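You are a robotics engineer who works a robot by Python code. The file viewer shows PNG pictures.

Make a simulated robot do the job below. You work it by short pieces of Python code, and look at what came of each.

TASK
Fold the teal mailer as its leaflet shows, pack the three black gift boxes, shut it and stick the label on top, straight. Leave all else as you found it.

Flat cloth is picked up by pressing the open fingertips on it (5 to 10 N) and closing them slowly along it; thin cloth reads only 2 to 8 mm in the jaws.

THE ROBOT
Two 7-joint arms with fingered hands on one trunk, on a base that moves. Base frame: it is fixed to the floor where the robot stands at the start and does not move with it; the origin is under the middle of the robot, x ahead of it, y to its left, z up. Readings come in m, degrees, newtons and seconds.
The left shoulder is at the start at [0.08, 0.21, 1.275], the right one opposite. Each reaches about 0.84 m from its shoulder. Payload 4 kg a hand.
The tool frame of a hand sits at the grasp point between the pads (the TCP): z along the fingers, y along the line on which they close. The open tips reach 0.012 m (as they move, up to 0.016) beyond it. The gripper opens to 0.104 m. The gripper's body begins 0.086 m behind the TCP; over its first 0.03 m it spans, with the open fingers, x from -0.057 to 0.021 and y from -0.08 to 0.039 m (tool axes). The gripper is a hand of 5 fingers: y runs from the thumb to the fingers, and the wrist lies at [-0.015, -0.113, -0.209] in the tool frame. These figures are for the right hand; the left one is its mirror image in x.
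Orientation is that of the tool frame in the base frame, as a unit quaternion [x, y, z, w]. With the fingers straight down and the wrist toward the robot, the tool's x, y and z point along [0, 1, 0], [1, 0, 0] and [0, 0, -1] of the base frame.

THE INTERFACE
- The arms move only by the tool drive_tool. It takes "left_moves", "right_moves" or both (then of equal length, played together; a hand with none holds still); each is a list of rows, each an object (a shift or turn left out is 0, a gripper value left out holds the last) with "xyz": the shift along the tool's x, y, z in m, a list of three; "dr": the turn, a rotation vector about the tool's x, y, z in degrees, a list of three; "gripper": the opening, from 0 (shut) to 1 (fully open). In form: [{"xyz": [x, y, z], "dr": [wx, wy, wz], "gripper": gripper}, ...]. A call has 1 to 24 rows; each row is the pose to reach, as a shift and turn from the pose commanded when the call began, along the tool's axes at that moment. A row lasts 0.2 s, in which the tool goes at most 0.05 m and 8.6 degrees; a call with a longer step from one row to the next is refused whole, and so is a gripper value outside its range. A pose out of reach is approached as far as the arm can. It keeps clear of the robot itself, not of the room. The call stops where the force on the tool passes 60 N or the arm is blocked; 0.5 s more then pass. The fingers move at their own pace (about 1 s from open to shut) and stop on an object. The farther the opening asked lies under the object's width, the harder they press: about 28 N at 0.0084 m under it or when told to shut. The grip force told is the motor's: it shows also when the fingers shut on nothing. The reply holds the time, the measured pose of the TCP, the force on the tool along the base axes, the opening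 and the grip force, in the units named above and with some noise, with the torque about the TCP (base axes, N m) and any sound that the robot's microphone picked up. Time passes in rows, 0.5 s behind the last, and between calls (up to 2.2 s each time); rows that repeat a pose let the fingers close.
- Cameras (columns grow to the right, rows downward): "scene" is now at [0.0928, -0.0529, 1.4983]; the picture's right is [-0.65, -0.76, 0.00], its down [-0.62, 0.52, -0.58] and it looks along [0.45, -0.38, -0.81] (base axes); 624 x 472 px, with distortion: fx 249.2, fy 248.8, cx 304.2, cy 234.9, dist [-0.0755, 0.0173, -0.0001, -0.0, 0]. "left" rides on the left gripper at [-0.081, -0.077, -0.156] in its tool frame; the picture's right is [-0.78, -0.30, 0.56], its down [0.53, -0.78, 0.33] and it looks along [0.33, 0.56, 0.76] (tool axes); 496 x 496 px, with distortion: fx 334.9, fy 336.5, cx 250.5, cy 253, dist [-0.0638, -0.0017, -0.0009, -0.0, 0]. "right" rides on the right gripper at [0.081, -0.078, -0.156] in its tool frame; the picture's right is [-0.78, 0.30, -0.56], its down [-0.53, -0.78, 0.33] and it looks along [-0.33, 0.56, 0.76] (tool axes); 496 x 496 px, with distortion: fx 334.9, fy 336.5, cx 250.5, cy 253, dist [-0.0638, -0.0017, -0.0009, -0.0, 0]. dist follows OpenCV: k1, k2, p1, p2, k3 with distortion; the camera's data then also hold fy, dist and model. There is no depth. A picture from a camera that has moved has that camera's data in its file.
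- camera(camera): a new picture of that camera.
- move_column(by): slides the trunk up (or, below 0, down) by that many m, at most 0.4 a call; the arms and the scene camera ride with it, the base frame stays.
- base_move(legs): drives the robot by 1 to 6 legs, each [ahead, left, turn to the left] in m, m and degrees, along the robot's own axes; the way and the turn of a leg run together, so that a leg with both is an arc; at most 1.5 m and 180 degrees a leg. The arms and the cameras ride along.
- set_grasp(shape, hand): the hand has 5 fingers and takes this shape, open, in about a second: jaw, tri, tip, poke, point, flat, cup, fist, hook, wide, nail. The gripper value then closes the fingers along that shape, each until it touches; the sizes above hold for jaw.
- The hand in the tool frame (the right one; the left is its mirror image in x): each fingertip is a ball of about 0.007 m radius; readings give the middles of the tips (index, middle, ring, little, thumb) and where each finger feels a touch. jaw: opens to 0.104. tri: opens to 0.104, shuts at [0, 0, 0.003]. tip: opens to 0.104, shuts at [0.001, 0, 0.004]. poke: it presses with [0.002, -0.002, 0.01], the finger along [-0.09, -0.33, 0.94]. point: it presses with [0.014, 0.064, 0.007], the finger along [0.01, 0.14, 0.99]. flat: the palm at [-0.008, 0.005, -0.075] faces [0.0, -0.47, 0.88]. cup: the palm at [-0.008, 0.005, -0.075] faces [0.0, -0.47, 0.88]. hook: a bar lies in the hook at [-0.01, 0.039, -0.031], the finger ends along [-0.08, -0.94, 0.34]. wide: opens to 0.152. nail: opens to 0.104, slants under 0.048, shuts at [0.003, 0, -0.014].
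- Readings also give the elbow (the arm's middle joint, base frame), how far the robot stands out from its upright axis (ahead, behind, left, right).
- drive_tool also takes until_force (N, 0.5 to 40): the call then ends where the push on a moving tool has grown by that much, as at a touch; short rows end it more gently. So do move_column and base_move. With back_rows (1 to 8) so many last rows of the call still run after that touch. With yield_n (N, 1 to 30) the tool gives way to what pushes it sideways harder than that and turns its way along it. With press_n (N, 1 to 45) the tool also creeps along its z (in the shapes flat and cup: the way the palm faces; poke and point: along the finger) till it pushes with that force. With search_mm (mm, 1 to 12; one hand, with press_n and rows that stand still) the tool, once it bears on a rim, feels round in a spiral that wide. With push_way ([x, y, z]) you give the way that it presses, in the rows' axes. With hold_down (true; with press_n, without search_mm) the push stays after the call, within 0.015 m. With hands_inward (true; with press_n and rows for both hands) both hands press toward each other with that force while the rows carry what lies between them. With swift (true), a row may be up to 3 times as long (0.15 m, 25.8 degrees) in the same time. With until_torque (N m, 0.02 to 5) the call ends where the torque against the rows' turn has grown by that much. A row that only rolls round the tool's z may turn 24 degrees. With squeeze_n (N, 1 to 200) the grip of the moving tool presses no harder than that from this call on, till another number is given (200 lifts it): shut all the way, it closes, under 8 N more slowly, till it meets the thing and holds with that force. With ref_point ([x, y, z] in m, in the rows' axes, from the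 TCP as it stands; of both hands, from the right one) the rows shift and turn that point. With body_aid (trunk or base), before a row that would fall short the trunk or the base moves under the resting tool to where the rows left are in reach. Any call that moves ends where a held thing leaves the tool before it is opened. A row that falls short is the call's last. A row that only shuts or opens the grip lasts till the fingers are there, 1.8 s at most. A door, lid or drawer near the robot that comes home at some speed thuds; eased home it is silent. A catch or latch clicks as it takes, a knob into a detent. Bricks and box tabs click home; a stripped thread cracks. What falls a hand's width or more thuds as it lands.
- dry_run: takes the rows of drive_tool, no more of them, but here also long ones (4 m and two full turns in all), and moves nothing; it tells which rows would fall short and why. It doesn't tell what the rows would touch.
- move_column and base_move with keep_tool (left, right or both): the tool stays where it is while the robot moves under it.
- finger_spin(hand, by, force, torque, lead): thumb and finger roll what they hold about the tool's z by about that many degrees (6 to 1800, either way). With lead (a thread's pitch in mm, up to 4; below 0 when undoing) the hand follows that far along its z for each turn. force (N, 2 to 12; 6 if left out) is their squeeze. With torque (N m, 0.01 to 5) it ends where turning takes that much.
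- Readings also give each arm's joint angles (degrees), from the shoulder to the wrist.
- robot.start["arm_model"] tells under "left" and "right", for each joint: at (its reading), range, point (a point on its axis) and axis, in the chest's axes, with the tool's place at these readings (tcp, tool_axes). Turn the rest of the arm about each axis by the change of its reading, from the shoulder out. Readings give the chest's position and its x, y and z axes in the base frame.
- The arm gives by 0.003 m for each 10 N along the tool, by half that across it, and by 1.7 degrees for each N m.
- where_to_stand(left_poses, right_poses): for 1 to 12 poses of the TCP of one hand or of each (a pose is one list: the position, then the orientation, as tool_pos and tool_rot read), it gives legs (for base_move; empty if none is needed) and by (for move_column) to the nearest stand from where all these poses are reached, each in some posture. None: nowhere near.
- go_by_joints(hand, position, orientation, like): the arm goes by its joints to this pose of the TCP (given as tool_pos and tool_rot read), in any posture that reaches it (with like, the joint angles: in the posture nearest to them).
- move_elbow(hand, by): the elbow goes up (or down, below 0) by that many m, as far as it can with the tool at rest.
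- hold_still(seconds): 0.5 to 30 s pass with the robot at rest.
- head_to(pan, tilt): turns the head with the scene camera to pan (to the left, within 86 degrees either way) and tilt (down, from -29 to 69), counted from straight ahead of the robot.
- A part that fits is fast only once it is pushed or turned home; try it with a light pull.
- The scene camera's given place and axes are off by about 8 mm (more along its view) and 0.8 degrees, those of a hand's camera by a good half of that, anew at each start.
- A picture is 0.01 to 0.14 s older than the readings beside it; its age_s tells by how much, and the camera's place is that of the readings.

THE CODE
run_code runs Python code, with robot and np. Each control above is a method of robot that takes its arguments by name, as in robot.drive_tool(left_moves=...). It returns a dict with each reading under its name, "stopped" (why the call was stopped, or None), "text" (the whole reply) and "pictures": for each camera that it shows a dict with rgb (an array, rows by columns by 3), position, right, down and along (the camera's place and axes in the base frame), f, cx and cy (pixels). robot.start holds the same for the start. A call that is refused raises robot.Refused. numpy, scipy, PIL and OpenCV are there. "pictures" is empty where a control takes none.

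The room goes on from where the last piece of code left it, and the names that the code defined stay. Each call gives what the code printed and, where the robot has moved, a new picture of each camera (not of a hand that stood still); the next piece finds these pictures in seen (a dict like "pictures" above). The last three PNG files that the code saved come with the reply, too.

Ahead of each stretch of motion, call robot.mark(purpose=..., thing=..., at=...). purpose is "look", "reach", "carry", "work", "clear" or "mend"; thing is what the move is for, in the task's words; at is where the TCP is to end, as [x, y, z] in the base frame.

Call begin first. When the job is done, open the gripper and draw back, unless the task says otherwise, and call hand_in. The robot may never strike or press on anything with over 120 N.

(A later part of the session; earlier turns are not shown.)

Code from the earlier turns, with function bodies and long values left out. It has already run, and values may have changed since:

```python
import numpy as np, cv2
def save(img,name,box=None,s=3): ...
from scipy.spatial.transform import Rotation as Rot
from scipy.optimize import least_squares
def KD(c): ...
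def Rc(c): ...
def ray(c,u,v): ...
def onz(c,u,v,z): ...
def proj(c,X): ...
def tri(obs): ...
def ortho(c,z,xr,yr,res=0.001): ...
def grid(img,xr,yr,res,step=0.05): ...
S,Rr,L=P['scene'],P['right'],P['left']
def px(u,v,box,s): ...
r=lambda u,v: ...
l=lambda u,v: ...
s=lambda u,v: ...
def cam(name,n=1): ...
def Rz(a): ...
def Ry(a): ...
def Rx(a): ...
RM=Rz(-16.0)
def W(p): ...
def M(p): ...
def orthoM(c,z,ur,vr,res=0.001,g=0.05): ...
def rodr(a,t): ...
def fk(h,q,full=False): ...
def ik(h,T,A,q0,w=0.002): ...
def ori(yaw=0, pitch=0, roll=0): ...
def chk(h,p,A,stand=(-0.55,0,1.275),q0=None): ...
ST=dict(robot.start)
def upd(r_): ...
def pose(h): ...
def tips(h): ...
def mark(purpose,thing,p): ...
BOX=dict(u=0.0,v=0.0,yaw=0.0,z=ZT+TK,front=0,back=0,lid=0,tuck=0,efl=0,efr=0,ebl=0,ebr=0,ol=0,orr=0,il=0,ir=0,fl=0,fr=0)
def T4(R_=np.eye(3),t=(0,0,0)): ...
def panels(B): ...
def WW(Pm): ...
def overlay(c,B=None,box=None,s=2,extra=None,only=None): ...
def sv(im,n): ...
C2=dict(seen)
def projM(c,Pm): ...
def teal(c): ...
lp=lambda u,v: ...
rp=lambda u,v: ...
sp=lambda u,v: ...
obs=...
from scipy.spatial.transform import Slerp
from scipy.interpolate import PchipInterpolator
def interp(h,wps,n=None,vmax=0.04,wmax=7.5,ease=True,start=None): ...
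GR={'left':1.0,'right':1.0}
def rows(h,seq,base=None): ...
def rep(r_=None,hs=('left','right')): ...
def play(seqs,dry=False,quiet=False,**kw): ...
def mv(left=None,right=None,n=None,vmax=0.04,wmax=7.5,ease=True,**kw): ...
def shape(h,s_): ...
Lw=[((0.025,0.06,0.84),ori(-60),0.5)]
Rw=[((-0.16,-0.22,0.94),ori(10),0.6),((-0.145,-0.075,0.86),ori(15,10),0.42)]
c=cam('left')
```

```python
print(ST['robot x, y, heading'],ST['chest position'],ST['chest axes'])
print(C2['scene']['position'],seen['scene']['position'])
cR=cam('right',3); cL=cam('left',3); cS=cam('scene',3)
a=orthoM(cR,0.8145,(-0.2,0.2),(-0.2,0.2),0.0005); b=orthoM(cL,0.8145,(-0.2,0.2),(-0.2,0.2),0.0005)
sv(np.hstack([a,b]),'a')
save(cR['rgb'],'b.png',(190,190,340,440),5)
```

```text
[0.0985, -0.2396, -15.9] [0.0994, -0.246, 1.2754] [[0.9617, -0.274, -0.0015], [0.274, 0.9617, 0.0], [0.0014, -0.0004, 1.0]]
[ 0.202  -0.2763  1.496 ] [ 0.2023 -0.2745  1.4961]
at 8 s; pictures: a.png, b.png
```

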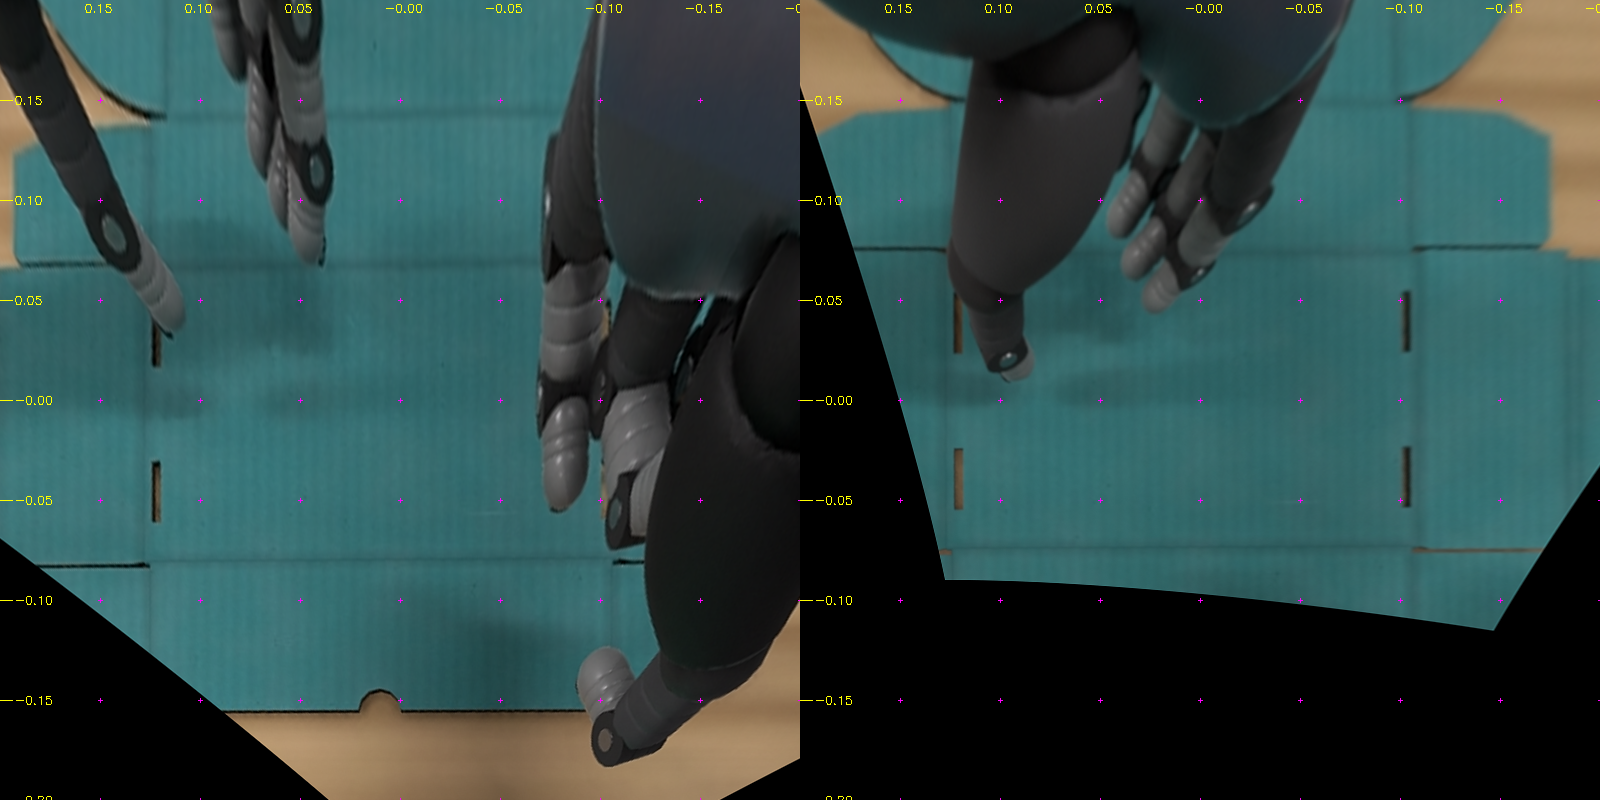

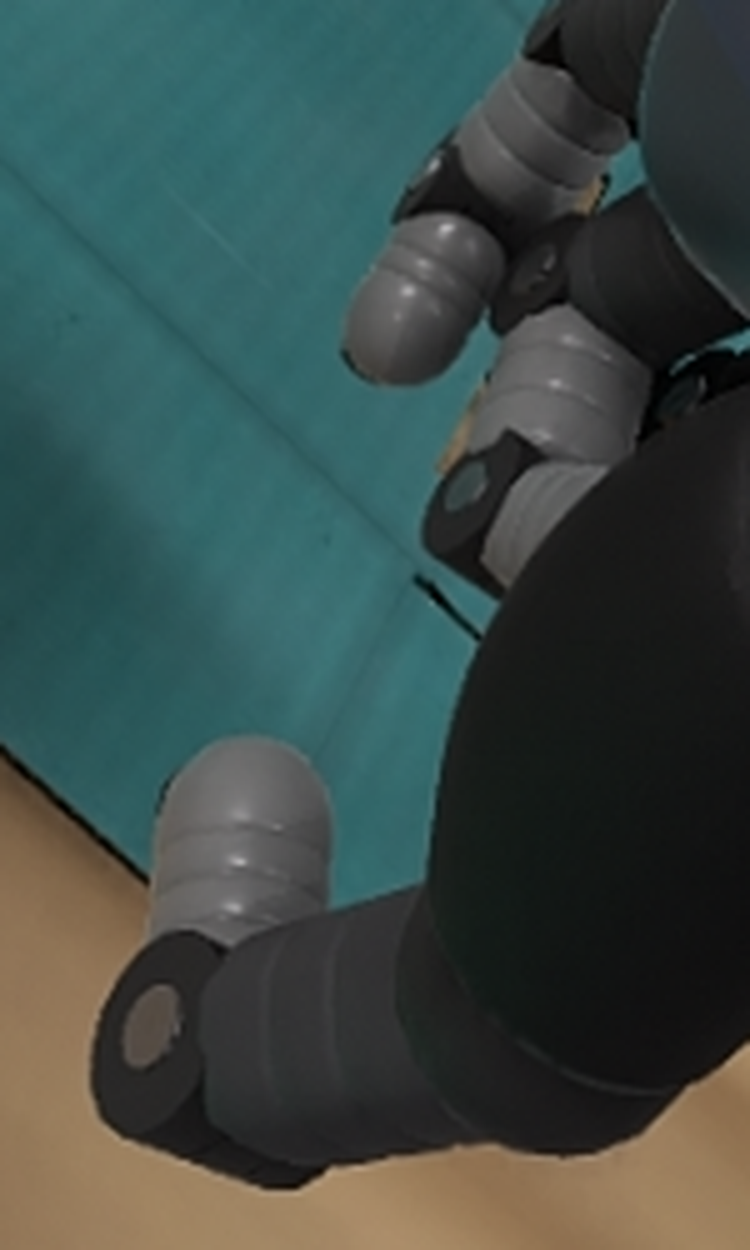

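```python
TT=np.r_[tips('left'),tips('right')]
sv(overlay(cR,None,(130,0,340,440),s=2.6,extra=TT),'a')
sv(overlay(cS,BOX,(200,160,420,380),s=5,extra=TT),'b')
p0=M(robot.start['right_tool_pos']);A0=RM.T@Rot.from_quat(robot.start['right_tool_rot']).as_matrix()
sv(overlay(Rr,None,(150,150,380,460),s=3,extra=p0+np.array(robot.start['right_fingertips'])@A0.T),'c')
for h in ('left','right'):
    T,A=fk(h,ST[h+'_joint angles']); CA=np.array(ST['chest axes']).T
    print(h,ST['chest position']+CA@T-ST[h+'_tool_pos'], np.degrees(Rot.from_matrix((CA@A)@Rot.from_quat(ST[h+'_tool_rot']).as_matrix().T).as_rotvec()))
```

```text
left [-0.0011  0.0016  0.0023] [-0.0902 -0.0716  0.0698]
right [-0.0003 -0.0003 -0.0001] [-0.0346 -0.0457  0.0329]
at 8 s; pictures: a.png, b.png, c.png
```

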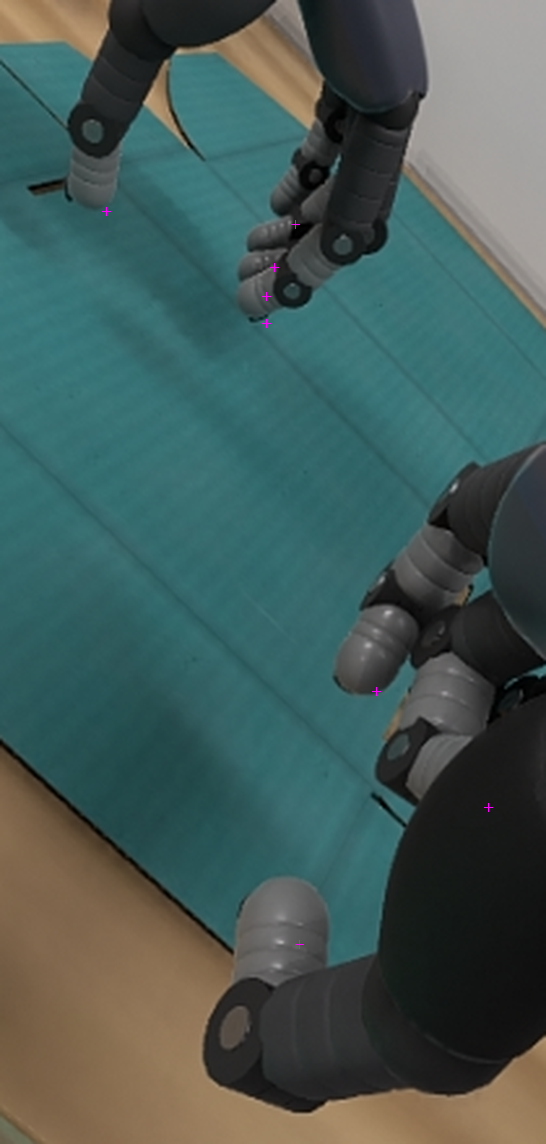

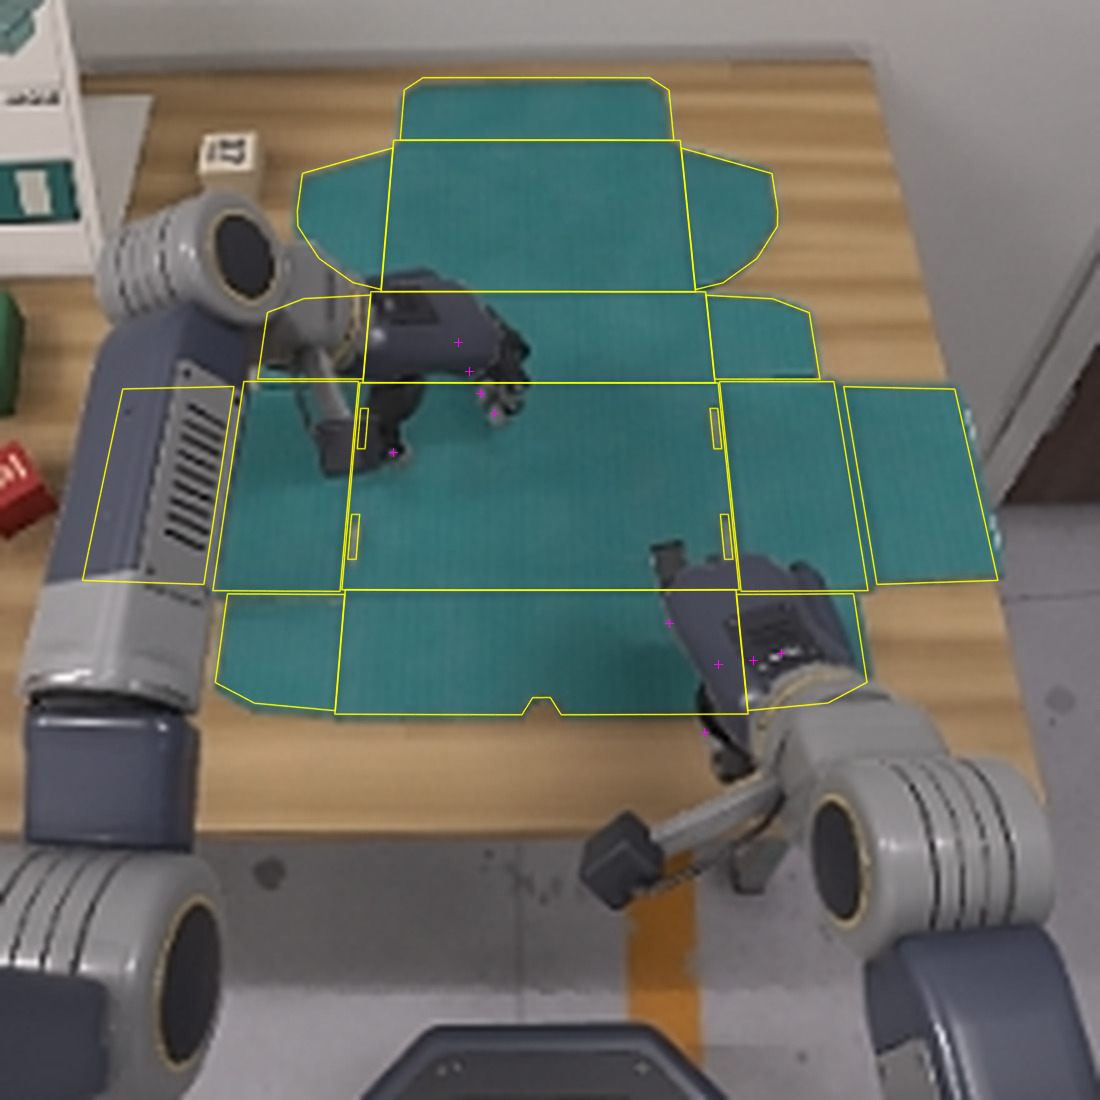

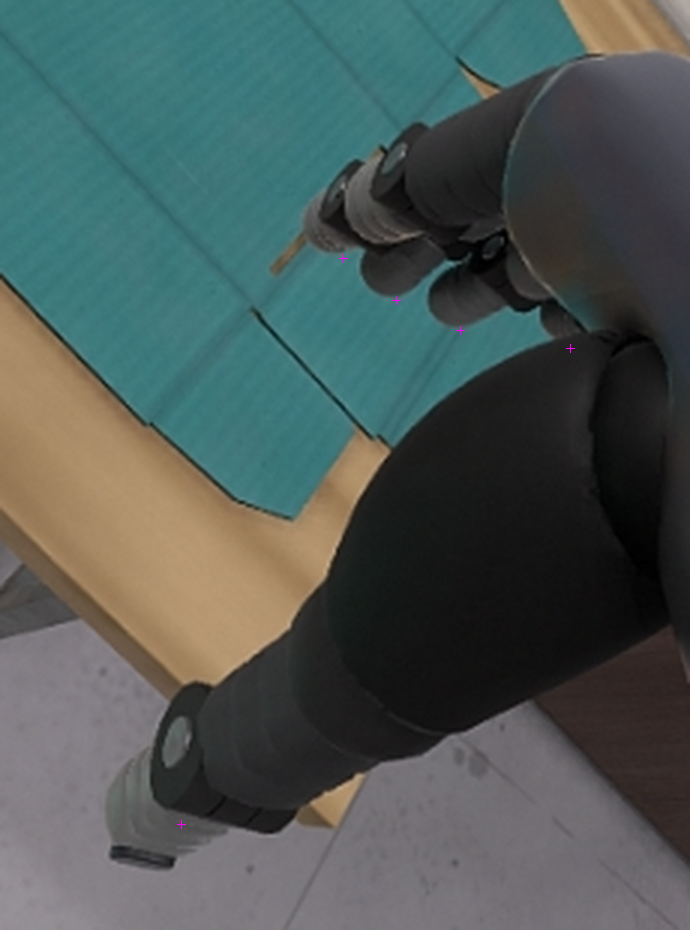

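```python
mark('work','teal mailer',(0.025,0.06,0.825))
r_=upd(robot.drive_tool(left_moves=[{'xyz':[0,0,0.005]},{'xyz':[0,0,0.009]}]+[{'xyz':[0,0,0.010]}]*4,press_n=8,hold_down=True)); rep(r_,('left',)); print(tips('left')); print([k for k in r_ if 'touch' in k])
```

```text
t 10.2 stopped: None
  > left_touch: [[-0.0099, 0.0342, 0.0114], [0.0068, 0.0317, 0.0119], -, -, [-0.0035, -0.0382, 0.0119]]
  > left joints allow a turn about the tool's z of: [80.0, -170.0]
  left p [0.0232 0.0613 0.815 ] z [-0. -0. -1.] y [ 0.5  -0.87  0.  ] F [-0.8 -0.1  7.5] op 0.0515 gf 0.1 q [-18  23  16  70  26 -72 -61]
[[0.0353 0.0298 0.8108]
 [0.0494 0.0383 0.8112]
 [0.0636 0.0456 0.8151]
 [0.0775 0.0525 0.8277]
 [0.0056 0.091  0.8123]]
['left_touch']
at 10 s; pictures: scene, left
```

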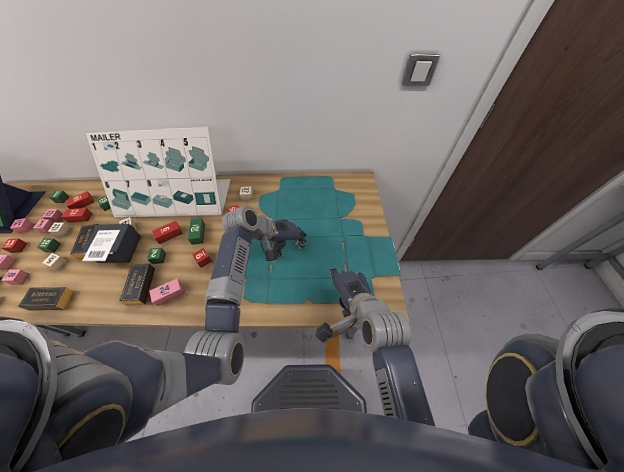

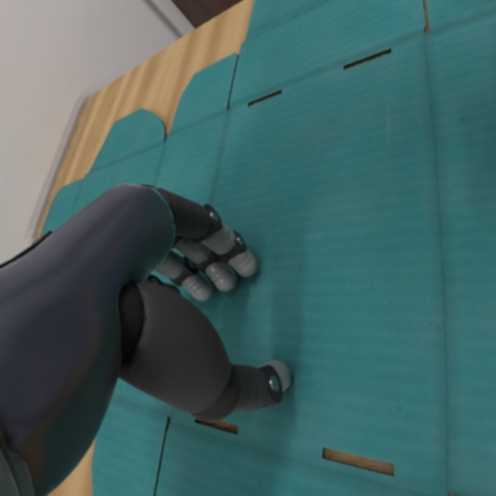

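```python
cL2=cam('left',3); TL2=tips('left').copy()
def op(c,col,row): return tuple(projM(c,[(0.2-row*0.0005,0.2-col*0.0005,0.8145)])[0])
r3=lambda u,v:px(u,v,(0,0),3); l4=lambda u,v:px(u,v,(200,0),4); s6=lambda u,v:px(u,v,(190,135),6)
F0=dict(slot=(.039,.1135),ear=(.132,.186),inner=(.069,.275),fw=(.150,.116),outer=(.075,.195),flap=(.262,.175),cross=(.075,.117),notch=(.150,.0105),lh=(.150,.109))
OB=[] # pic, camname, epoch, uv, feat, su, sv
def ob(c,n,e,lst):
    for uv,f,su,sv_ in lst: OB.append((c,n,e,np.array(uv),f,su,sv_))
ob(Rr,'right',0,[(r3(499,252),'slot',1,1),(r3(375,305),'slot',-1,1),(r3(50,239),'ear',-1,1),(r3(48,24),'inner',-1,1),(r3(522,95),'ear',1,1),(r3(743,966),'ear',-1,-1),(r3(598,873),'fw',-1,-1),(r3(144,401),'fw',-1,1),(r3(166,177),'outer',-1,1),(r3(672,70),'flap',1,1),(r3(824,886),'outer',-1,-1),(r3(434,101),'outer',1,1),(r3(398,669),'notch',-1,-1)])
ob(L,'left',0,[(l4(822,222),'slot',1,1),(l4(925,433),'slot',-1,1),(l4(712,893),'ear',-1,1),(l4(325,801),'inner',-1,1),(l4(271,447),'inner',1,1),(l4(497,168),'ear',1,1),(l4(1090,849),'fw',-1,1),(l4(615,703),'outer',-1,1),(l4(501,297),'outer',1,1)])
ob(S,'scene',0,[(s6(400,515),'slot',1,1),(s6(441,612),'slot',-1,1),(s6(745,396),'slot',1,-1),(s6(803,483),'slot',-1,-1),(s6(243,450),'ear',1,1),(s6(990,550),'ear',-1,-1),(s6(211,316),'flap',1,1),(s6(692,168),'flap',1,-1),(s6(120,575),'inner',1,1),(s6(950,292),'inner',1,-1)])
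ob(C2['left'],'left',1,[(lp(702,476),'slot',1,-1),(lp(787,625),'slot',-1,-1),(lp(1006,197),'inner',1,-1),(lp(751,252),'ear',1,-1),(lp(632,145),'flap',1,-1),(lp(962,911),'fw',-1,-1),(lp(188,1016),'inner',-1,1)])
ob(C2['right'],'right',1,[(rp(431,345),'inner',1,-1),(rp(245,557),'inner',-1,-1),(rp(328,141),'ear',1,-1),(rp(449,19),'flap',1,-1),(rp(272,213),'outer',1,-1),(rp(14,433),'outer',-1,-1)])
ob(cR,'right',1,[(op(cR,156,492),'slot',-1,1),(op(cR,360,711),'notch',-1,1),(op(cR,401,710),'notch',-1,-1),(op(cR,150,564),'cross',-1,1),(op(cR,613,561),'cross',-1,-1),(op(cR,13,153),'ear',1,1),(op(cR,166,117),'lh',1,1)])
ob(cL,'left',1,[(op(cL,158,479),'slot',-1,1),(op(cL,607,477),'slot',-1,-1),(op(cL,606,321),'slot',1,-1),(op(cL,750,135),'ear',1,-1),(op(cL,612,549),'cross',-1,-1),(op(cL,600,100),'lh',1,-1),(op(cL,165,103),'lh',1,1)])
ob(cL2,'left',1,[((358,461),'slot',-1,1),((368,59.5),'slot',-1,-1),((265.5,98),'slot',1,-1)])
s5=lambda u,v:px(u,v,(200,160),5)
ob(cS,'scene',1,[(s5(352,537),'slot',-1,1),(s5(729,536),'slot',-1,-1),(s5(718,428),'slot',1,-1),(s5(215,684),'ear',-1,1),(s5(812,311),'ear',1,-1),(s5(302,172),'flap',1,1),(s5(774,171),'flap',1,-1),(s5(960,386),'inner',1,-1),(s5(1001,579),'inner',-1,-1)])
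q26=lambda u,v:px(u,v,(130,0),2.6); q3=lambda u,v:px(u,v,(150,150),3)
T0r=p0+np.array(robot.start['right_fingertips'])@A0.T
TLold=np.array([[0.037,0.0287,0.8357],[0.0511,0.0372,0.8362],[0.0653,0.0445,0.8401],[0.0792,0.0514,0.8527],[0.0072,0.09,0.8374]])
TB=[(cL,'left',lp(540,583),TLold[0]),(cL,'left',lp(496,617),TLold[1]),(cL,'left',lp(443,637),TLold[2]),(cL,'left',lp(608,822),TLold[4]),
(Rr,'right',q3(389,270),T0r[1]),(Rr,'right',q3(455,300),T0r[2]),(cR,'right',q26(364,664),TT[5]),(cR,'right',q26(283,918),TT[9]),(cR,'right',q26(93,186),TLold[4]),(cR,'right',q26(260,295),TLold[0])]
def corr(c,x):
    c=dict(c); R_=Rc(c); c['position']=np.array(c['position'])+R_.T@x[:3]; R2=Rot.from_rotvec(x[3:6]).as_matrix()@R_; c['right'],c['down'],c['along']=R2; return c
FN=list(F0)
def unpack(x):
    return {'left':x[0:6],'right':x[6:12],'scene':x[12:18]},[x[18:21],x[21:24]],x[24],{f:np.array(F0[f])+x[25+2*i:27+2*i] for i,f in enumerate(FN)}
def res(x,tw=0.5):
    mt,bp,z,Fe=unpack(x); e=[]
    for c,n,ep,uv,f,su,sv_ in OB:
        X=Rz(bp[ep][2])@np.r_[Fe[f]*(su,sv_),0]+np.r_[bp[ep][:2],z]
        e+=list(projM(corr(c,mt[n]),X)[0]-uv)
    for c,n,uv,X in TB: e+=list(tw*(projM(corr(c,mt[n]),X)[0]-uv))
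    for n in mt: e+=list(mt[n][:3]/0.005)+list(mt[n][3:]/0.01)
    return np.array(e)
x0=np.zeros(25+2*len(FN));x0[24]=0.81
so=least_squares(res,x0,loss='soft_l1',x_scale=0.01); mt,bp,z,Fe=unpack(so.x)
print(mt,bp,z,Fe,sep='\n'); e=so.fun
for i,o_ in enumerate(OB): print(o_[1],o_[2],o_[4],np.round(e[2*i:2*i+2],1),end=' | ')
print(np.round(e[2*len(OB):2*len(OB)+2*len(TB)]*2,1))
```

```text
{'left': array([-0.001 ,  0.0004,  0.005 , -0.001 , -0.0068, -0.0029]), 'right': array([ 0.0038,  0.006 ,  0.005 ,  0.001 ,  0.0062, -0.0057]), 'scene': array([ 0.    ,  0.002 , -0.0041, -0.0045,  0.0055, -0.0116])}
[array([ 0.0063,  0.0045, -0.0956]), array([ 0.0067,  0.0047, -0.1632])]
0.8017777167720475
{'slot': array([0.0405, 0.1169]), 'ear': array([0.1356, 0.1918]), 'inner': array([0.0699, 0.2835]), 'fw': array([0.1533, 0.1205]), 'outer': array([0.0776, 0.2015]), 'flap': array([0.2697, 0.1806]), 'cross': array([0.0786, 0.1212]), 'notch': array([0.1554, 0.0109]), 'lh': array([0.1545, 0.1127])}
right 0 slot [ 0.3 -0.1] | right 0 slot [0.6 0.2] | right 0 ear [0.9 0.1] | right 0 inner [-0.2  0.8] | right 0 ear [-0.4 -0.3] | right 0 ear [0.4 0.3] | right 0 fw [0.5 0.3] | right 0 fw [0.5 0.1] | right 0 outer [0.1 0.5] | right 0 flap [0.2 0. ] | right 0 outer [-0.2  0.6] | right 0 outer [-0.5 -0. ] | right 0 notch [-1.1  0.3] | left 0 slot [-0.1  0.2] | left 0 slot [-0.2  0.6] | left 0 ear [-0.4  0.1] | left 0 inner [-1.1  0.3] | left 0 inner [-0. -0.] | left 0 ear [-0.6 -0.3] | left 0 fw [-0.3 -0.3] | left 0 outer [-0.2  0.2] | left 0 outer [-0.1  0.1] | scene 0 slot [ 0.2 -0.3] | scene 0 slot [ 0.5 -0. ] | scene 0 slot [ 0.5 -0.3] | scene 0 slot [ 0.5 -0.3] | scene 0 ear [-0.1 -0.5] | scene 0 ear [0.3 0.3] | scene 0 flap [-0.1 -1.1] | scene 0 flap [-0.3 -0.6] | scene 0 inner [ 0.1 -0.7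] | scene 0 inner [-0.1 -0. ] | left 1 slot [ 1.  -0.4] | left 1 slot [ 0.8 -0.5] | left 1 inner [ 0.8 -0.1] | left 1 ear [-0.2 -0.5] | left 1 flap [ 0.7 -0.7] | left 1 fw [-0.   0.7] | left 1 inner [0.3 0. ] | right 1 inner [-0.6 -0.5] | right 1 inner [-0.3 -0.3] | right 1 ear [-0.5 -1.2] | right 1 flap [-1.  -0.4] | right 1 outer [-0.  -0.7] | right 1 outer [ 0.1 -0.8] | right 1 slot [1.1 0.6] | right 1 notch [ 0.2 -0.7] | right 1 notch [-0.1 -0.1] | right 1 cross [-0.2 -0.1] | right 1 cross [-0.2  0.1] | right 1 ear [0.2 0.6] | right 1 lh [-0.1 -0.4] | left 1 slot [-2.  -0.2] | left 1 slot [-0.7  2. ] | left 1 slot [-0.1  0.9] | left 1 ear [0.8 0. ] | left 1 cross [-0.2  0.3] | left 1 lh [0.2 1.1] | left 1 lh [-0.   0.3] | left 1 slot [ 1.4 -0.2] | left 1 slot [ 0.7 -1.7] | left 1 slot [-0.  -1.4] | scene 1 slot [0.2 0.8] | scene 1 slot [-0.1  0.4] | scene 1 slot [-0.2 -0.1] | scene 1 ear [-0.2  0.7] | scene 1 ear [-0.2  0.1] | scene 1 flap [-0.4  1. ] | scene 1 flap [-0.3  0.2] | scene 1 inner [-0.3  0.4] | scene 1 inner [ 0.3 -0.3] | [-0.2 -0.1 -0.7 -1.7  0.7 -0.7 -1.5  1.7 -0.7  0.3 -0.5  0.7  0.5 -0.3
  0.4  0.4  0.5  0.3 -0.8  2.3]
at 10 s; pictures: none, as the robot has not moved
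```

```python
MT={k:v.copy() for k,v in mt.items()}
O=W((0.0067,0.0047,0)); RM=Rz(-16.15); ZT=0.800; BOX['z']=0.8025
_pan0=panels
SC=1.031
def panels(B):
    B0=dict(B,u=0,v=0,z=0,yaw=0,pitch=0,roll=0); R_=Rz(B['yaw'])@Ry(B.get('pitch',0))@Rx(B.get('roll',0))
    return {k:(v*SC)@R_.T+(B['u'],B['v'],B['z']) for k,v in _pan0(B0).items()}
_cam0=cam
def cam(name,n=1): return corr(_cam0(name,n),MT[name])
cR=cam('right',2); cS=cam('scene',2)
sv(overlay(cR,BOX,s=2.2,extra=np.r_[tips('left'),tips('right')]),'a'); sv(overlay(cS,BOX,(200,160,420,340),s=4.5),'b')
print(tips('right')); print(tips('left'))
```

```text
[[-0.1294 -0.0724  0.8799]
 [-0.1628 -0.0916  0.9073]
 [-0.1633 -0.108   0.9139]
 [-0.1629 -0.1209  0.9213]
 [-0.1855 -0.0875  0.8711]]
[[ 0.0285  0.0252  0.8108]
 [ 0.0426  0.0337  0.8112]
 [ 0.0568  0.041   0.8151]
 [ 0.0707  0.048   0.8277]
 [-0.0014  0.0863  0.8123]]
at 10 s; pictures: a.png, b.png
```

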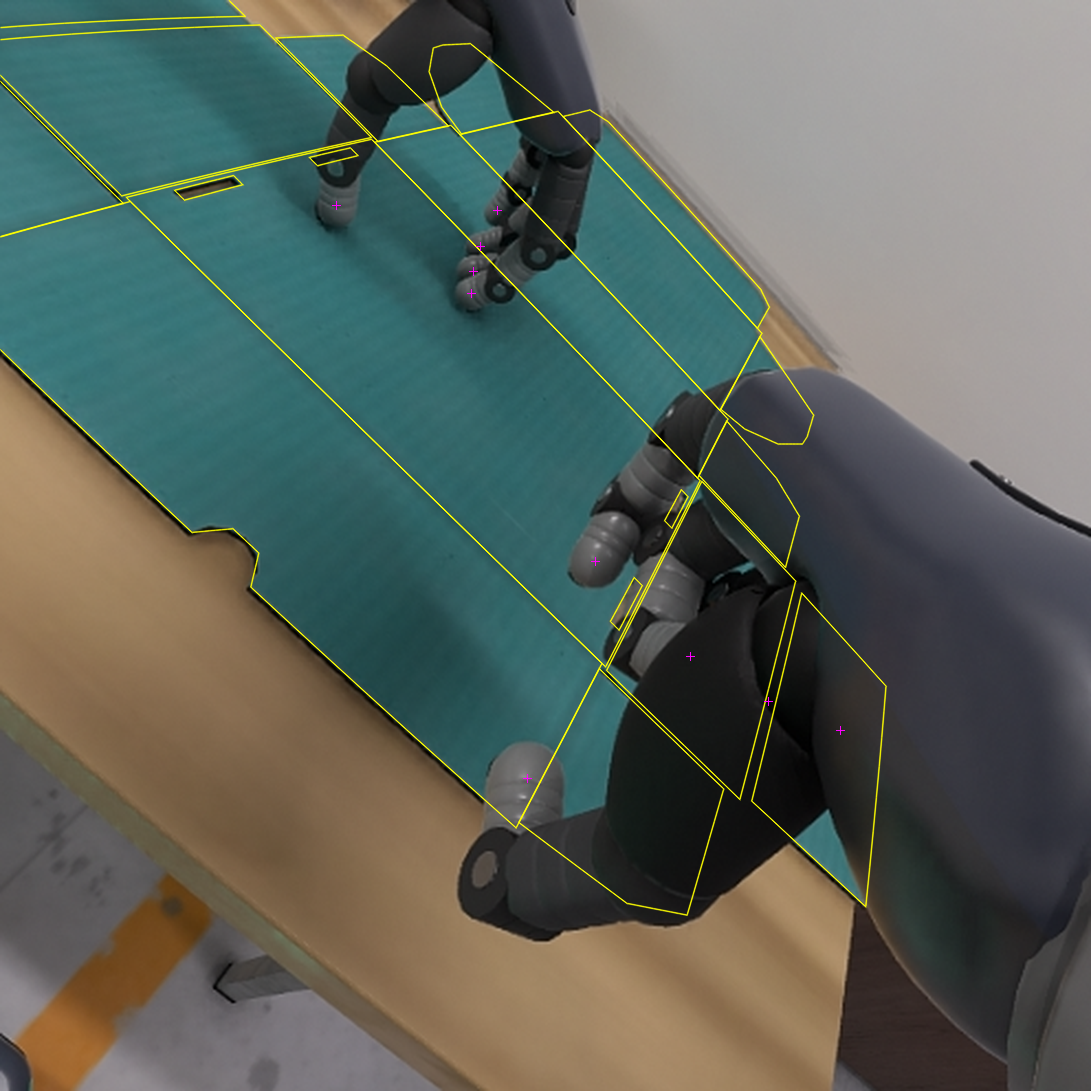

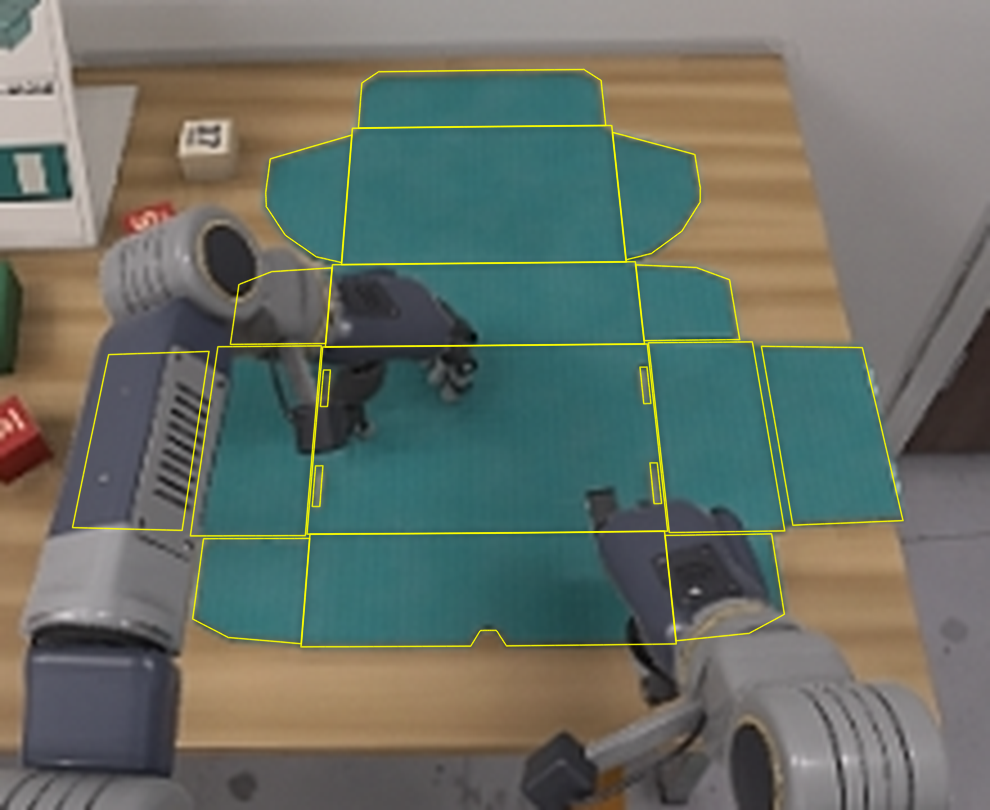

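```python
def intool(c,h,uv,x):
    o,d=ray(c,*uv); p,A=pose(h); o=A.T@(M(o)-p); d=A.T@(RM.T@d); return o+d*(x-o[0])/d[0]
b5=lambda u,v:px(u,v,(190,190),5)
for x in (0.007,0.009):
    print('thumb IP',intool(cR,'right',b5(152,1025),x),'index DIP',intool(cR,'right',b5(430,172),x))
for x in (0.0,0.003,0.005): print('thumb nail',intool(cR,'right',b5(166,795),x),'index nail',intool(cR,'right',b5(350,365),x))
print(ST['right_fingertips'])
save(cam('right',4)['rgb'],'a.png',(130,160,260,330),7)
save(cR['rgb'],'b.png',(130,60,270,160),8)
```

```text
thumb IP [ 0.007  -0.0522 -0.0228] index DIP [ 0.007   0.0438 -0.0197]
thumb IP [ 0.009  -0.053  -0.0267] index DIP [ 0.009   0.0401 -0.0237]
thumb nail [ 0.     -0.0253  0.0052] index nail [ 0.      0.0278 -0.0022]
thumb nail [ 0.003  -0.0275 -0.0014] index nail [ 0.003   0.0234 -0.0084]
thumb nail [ 0.005  -0.029  -0.0057] index nail [ 0.005   0.0205 -0.0125]
[[0.0007, 0.0284, -0.0134], [-0.0092, -0.0035, -0.047], [-0.0249, -0.007, -0.0543], [-0.0375, -0.0086, -0.0621], [0.0006, -0.0304, -0.0149]]
at 10 s; pictures: a.png, b.png
```

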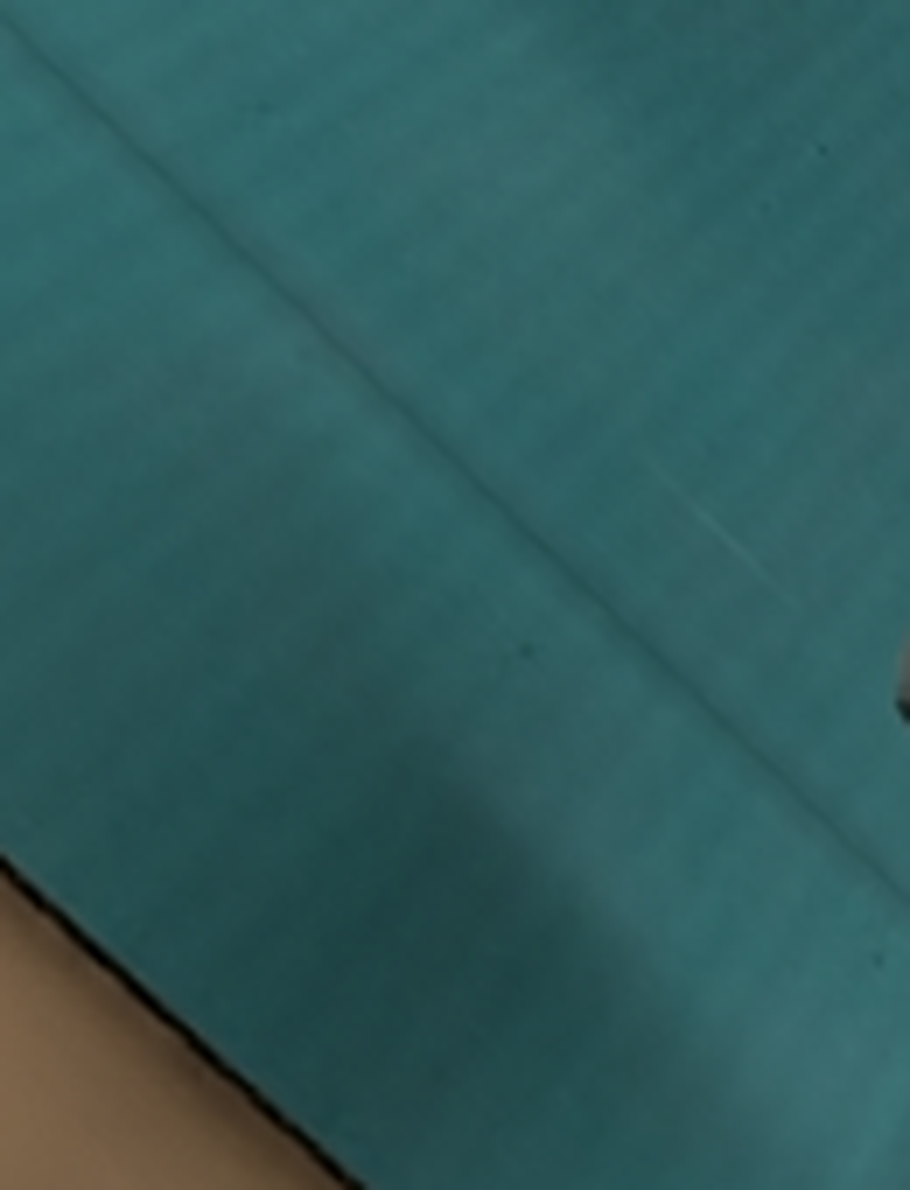

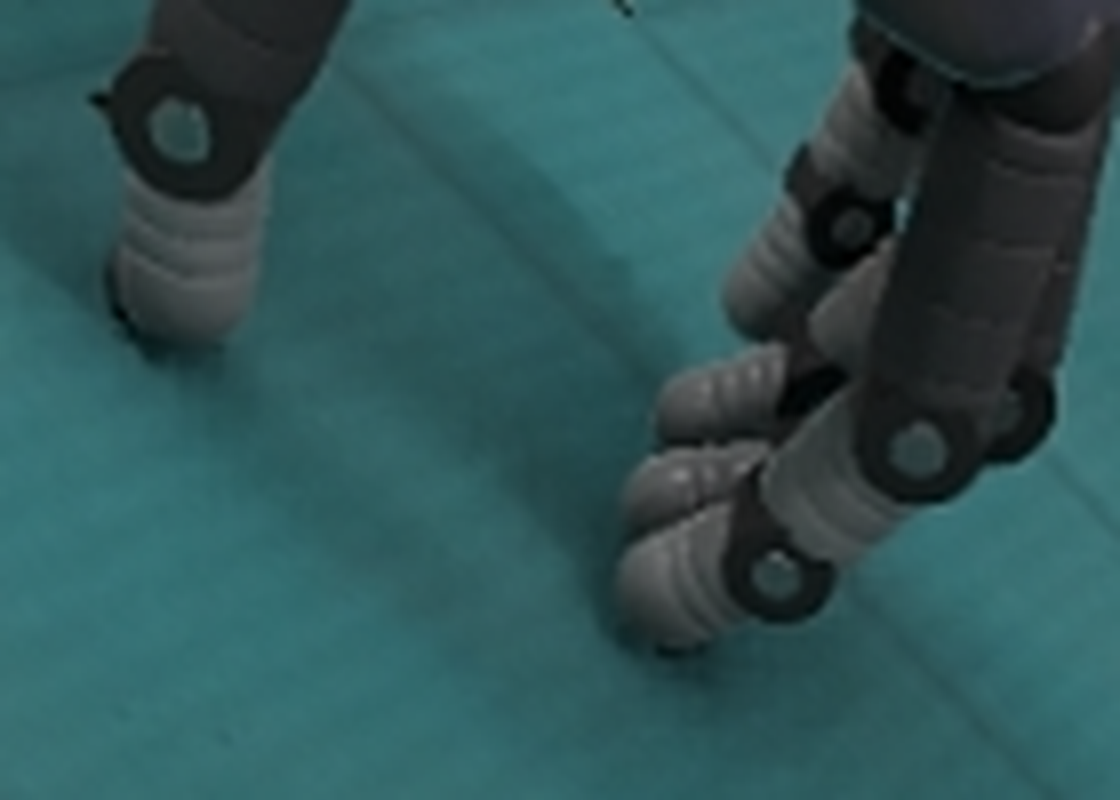

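```python
def at(h,i,P_,A,loc=None):
    loc=np.array(ST[h+'_fingertips'][i]) if loc is None else np.array(loc)
    return np.array(P_)-A@loc
def way(h,d): return [float(x) for x in pose(h)[1].T@np.array(d,float)]
A=ori(4,6)
tgt=at('right',4,(-0.167,-0.088,ZT+0.0145),A)
mark('reach','teal mailer front wall',tgt)
mv(right=[(tgt,A)])
p,_=pose('right')
r_=play({'right':[(p,A,None)]*3},press_n=2.5,push_way=way('right',(0,0,-1)))
print(tips('right')[[0,4]])
```

```text
t 11.4 stopped: None
  > left_touch: [[-0.01, 0.0351, 0.0123], [0.0078, 0.0326, 0.0119], -, -, [-0.0038, -0.0384, 0.0127]]
  > right joints allow a turn about the tool's z of: [0.0, -280.0]
  right p [-0.1334 -0.086   0.8033] z [ 0.1   0.01 -0.99] y [0.99 0.07 0.11] F [-0.6  0.4  0. ] op 0.0441 gf 0.0 q [ 30 -31 -36 107 -19 -38   1]
t 12.4 stopped: None
  > left_touch: [-, [0.008, 0.0318, 0.0119], -, -, [-0.0039, -0.0381, 0.0113]]
  > right joints allow a turn about the tool's z of: [0.0, -280.0]
  right p [-0.1344 -0.0883  0.7992] z [ 0.1   0.01 -0.99] y [0.99 0.07 0.11] F [-0.3  0.3 -0.1] op 0.0441 gf 0.1 q [ 29 -30 -36 106 -19 -38   3]
[[-0.1076 -0.0857  0.8155]
 [-0.1661 -0.09    0.8108]]
at 12 s; pictures: scene, right
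```

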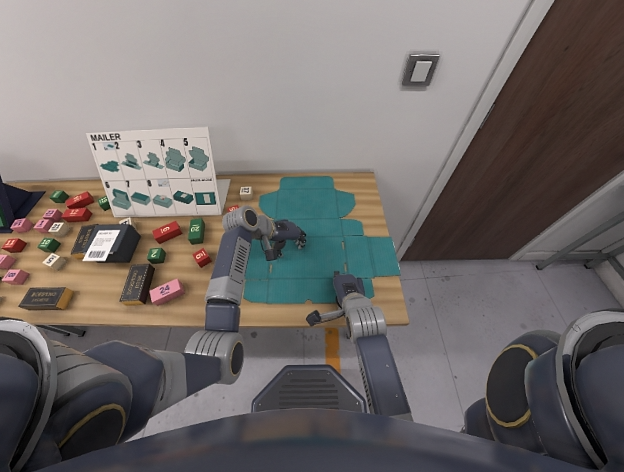

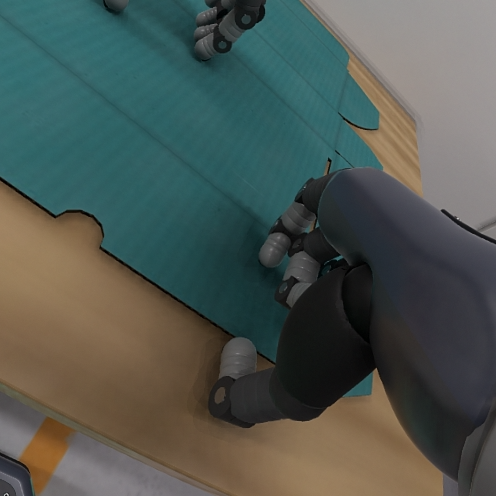

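```python
def rep(r_=None,hs=('left','right')):
    if r_ is not None:
        print('t',r_.get('time'),'stopped:',r_['stopped'])
        known=('time','left','right','trunk','robot x','stands','chest','head')
        for ln in r_['text'].split('\n'):
            if not ln.startswith(known) or any(ln.startswith(h+'_touch') for h in hs): print('  >',ln)
    for h in hs:
        p,A=pose(h); print(' ',h,'p',p,'z',np.round(A[:,2],2),'y',np.round(A[:,1],2),'F',np.round(RM.T@np.array(ST[h+'_force']),1),'op',ST[h+'_opening'],'gf',ST[h+'_finger_force'],'q',np.round(ST[h+'_joint angles']).astype(int))
mark('work','teal mailer front wall',pose('right')[0]+(0.012,0,0))
p,A=pose('right')
r_=play({'right':[(p,A,None)]*4},press_n=3,push_way=way('right',(0,0,-1)))
print(tips('right')[[0,4]])
if ST['right_force'][2]>1.2:
    p,A=pose('right')
    r_=play({'right':[(p+(0.002*i,0,0),A,None) for i in range(1,8)]},until_force=4)
    print(tips('right')[[0,4]])
save(cam('right',2)['rgb'],'a.png',(130,220,330,440),5)
```

```text
t 13.7 stopped: None
  > right_touch: [-, -, -, -, [-0.003, -0.033, -0.0068]]
  right p [-0.1334 -0.087   0.7956] z [ 0.1   0.01 -0.99] y [0.99 0.07 0.1 ] F [-0.1 -0.   3.3] op 0.0438 gf 0.1 q [ 29 -30 -35 105 -19 -37   3]
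[[-0.1066 -0.0844  0.8119]
 [-0.1651 -0.0886  0.8073]]
t 14.8 stopped: stopped in row 3 (right hand): the force on the tool changed by as much as was asked; the commanded pose now lies on the row's line, as far along as the tool got
  > right_touch: [-, -, -, -, [-0.0022, -0.033, -0.0069]]
  > stopped in row 3 (right hand): the force on the tool changed by as much as was asked; the commanded pose now lies on the row's line, as far along as the tool got
  right p [-0.1326 -0.0883  0.7962] z [ 0.1   0.01 -0.99] y [0.99 0.07 0.1 ] F [-0.1 -0.4  3.3] op 0.0438 gf 0.1 q [ 29 -30 -36 105 -19 -38   3]
[[-0.1058 -0.0857  0.8124]
 [-0.1643 -0.09    0.8079]]
at 15 s; pictures: scene, right, a.png
```

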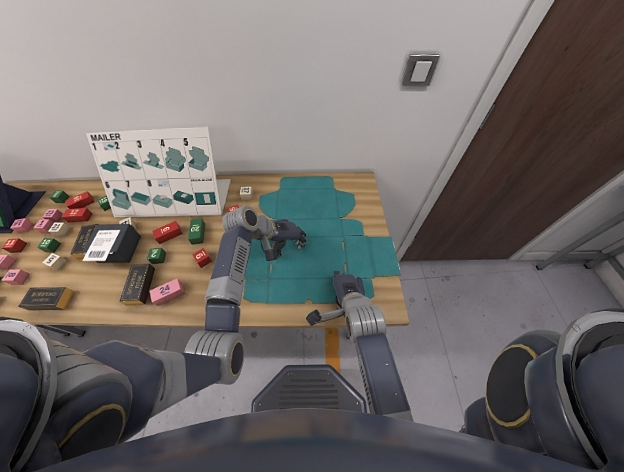

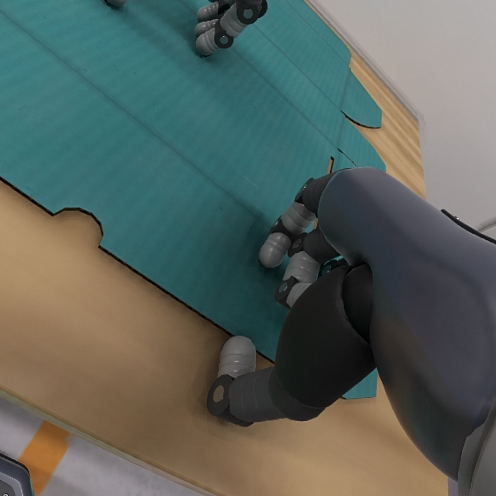

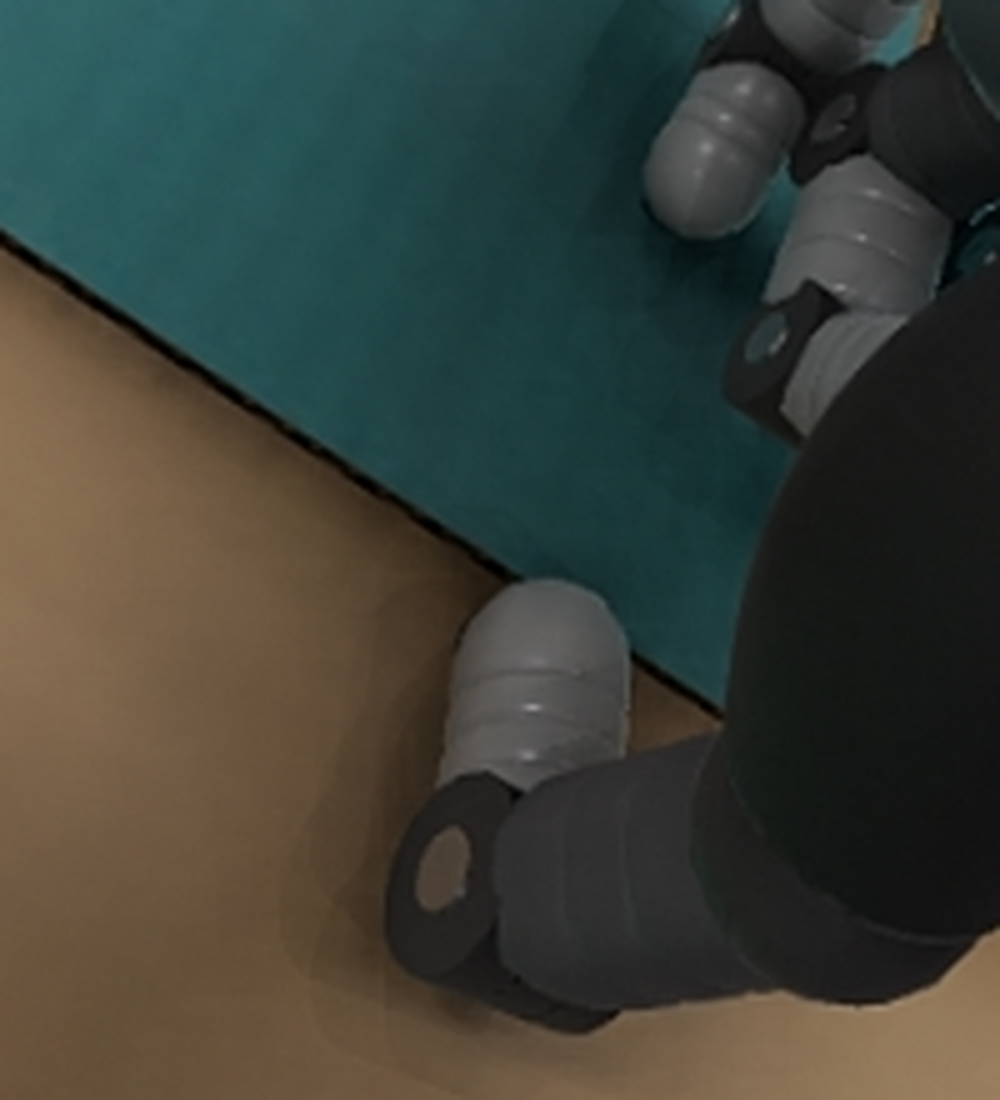

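```python
p,A=pose('right')
r_=play({'right':[(p+(0,0,0.001),A,None)]*7},press_n=3.5,push_way=way('right',(1,0,0)))
print(tips('right')[[0,4]],ST['right_fingertips'][4])
save(cam('right',2)['rgb'],'a.png',(130,220,330,440),4)
```

```text
t 16.7 stopped: None
  > right_touch: [-, -, -, -, [-0.0026, -0.0313, -0.0069]]
  right p [-0.1294 -0.0876  0.7974] z [ 0.1   0.01 -0.99] y [0.99 0.07 0.1 ] F [-2.4  0.   4.3] op 0.043 gf 0.0 q [ 29 -29 -36 105 -19 -38   3]
[[-0.1026 -0.085   0.8136]
 [-0.1611 -0.0893  0.8092]] [0.0006, -0.0304, -0.0149]
at 17 s; pictures: scene, right, a.png
```

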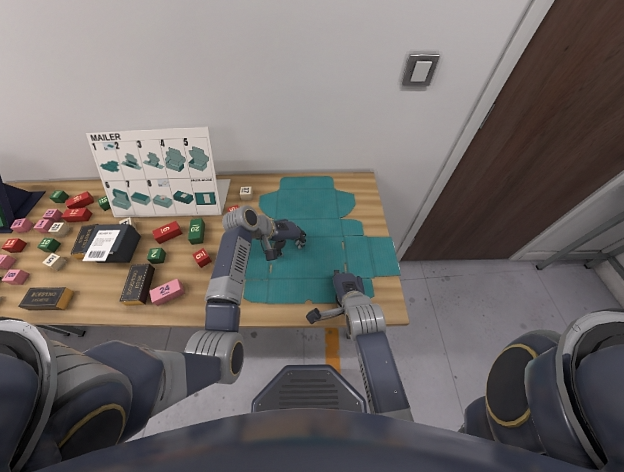

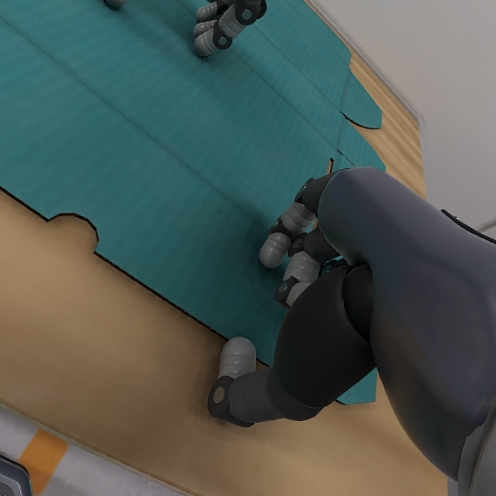

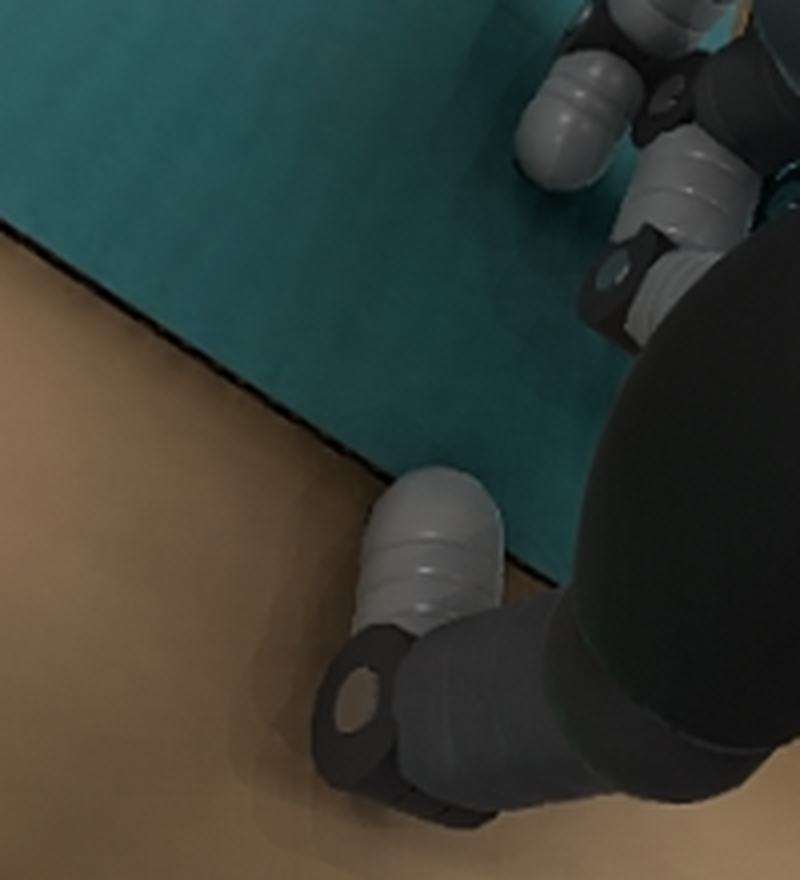

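```python
c=cam('right',2)
def onM(c,uv,z): return M(onz(c,uv[0],uv[1],z))
q4=lambda u,v:px(u,v,(130,220),4)
print(onM(c,q4(380,470),0.8025),onM(c,q4(530,563),0.8025),onM(c,q4(50,250),0.8025))
print(M(c['position']), pose('right')[0]+pose('right')[1]@np.array([0.081,-0.078,-0.156]))
sv(overlay(c,BOX,(130,220,330,440),s=4,extra=tips('right')),'a')
```

```text
[-0.1561 -0.0802  0.8025] [-0.1557 -0.1041  0.8025] [-0.1557 -0.0334  0.8025]
[-0.2284 -0.0204  0.9395] [-0.2283 -0.0136  0.9448]
at 17 s; pictures: a.png
```

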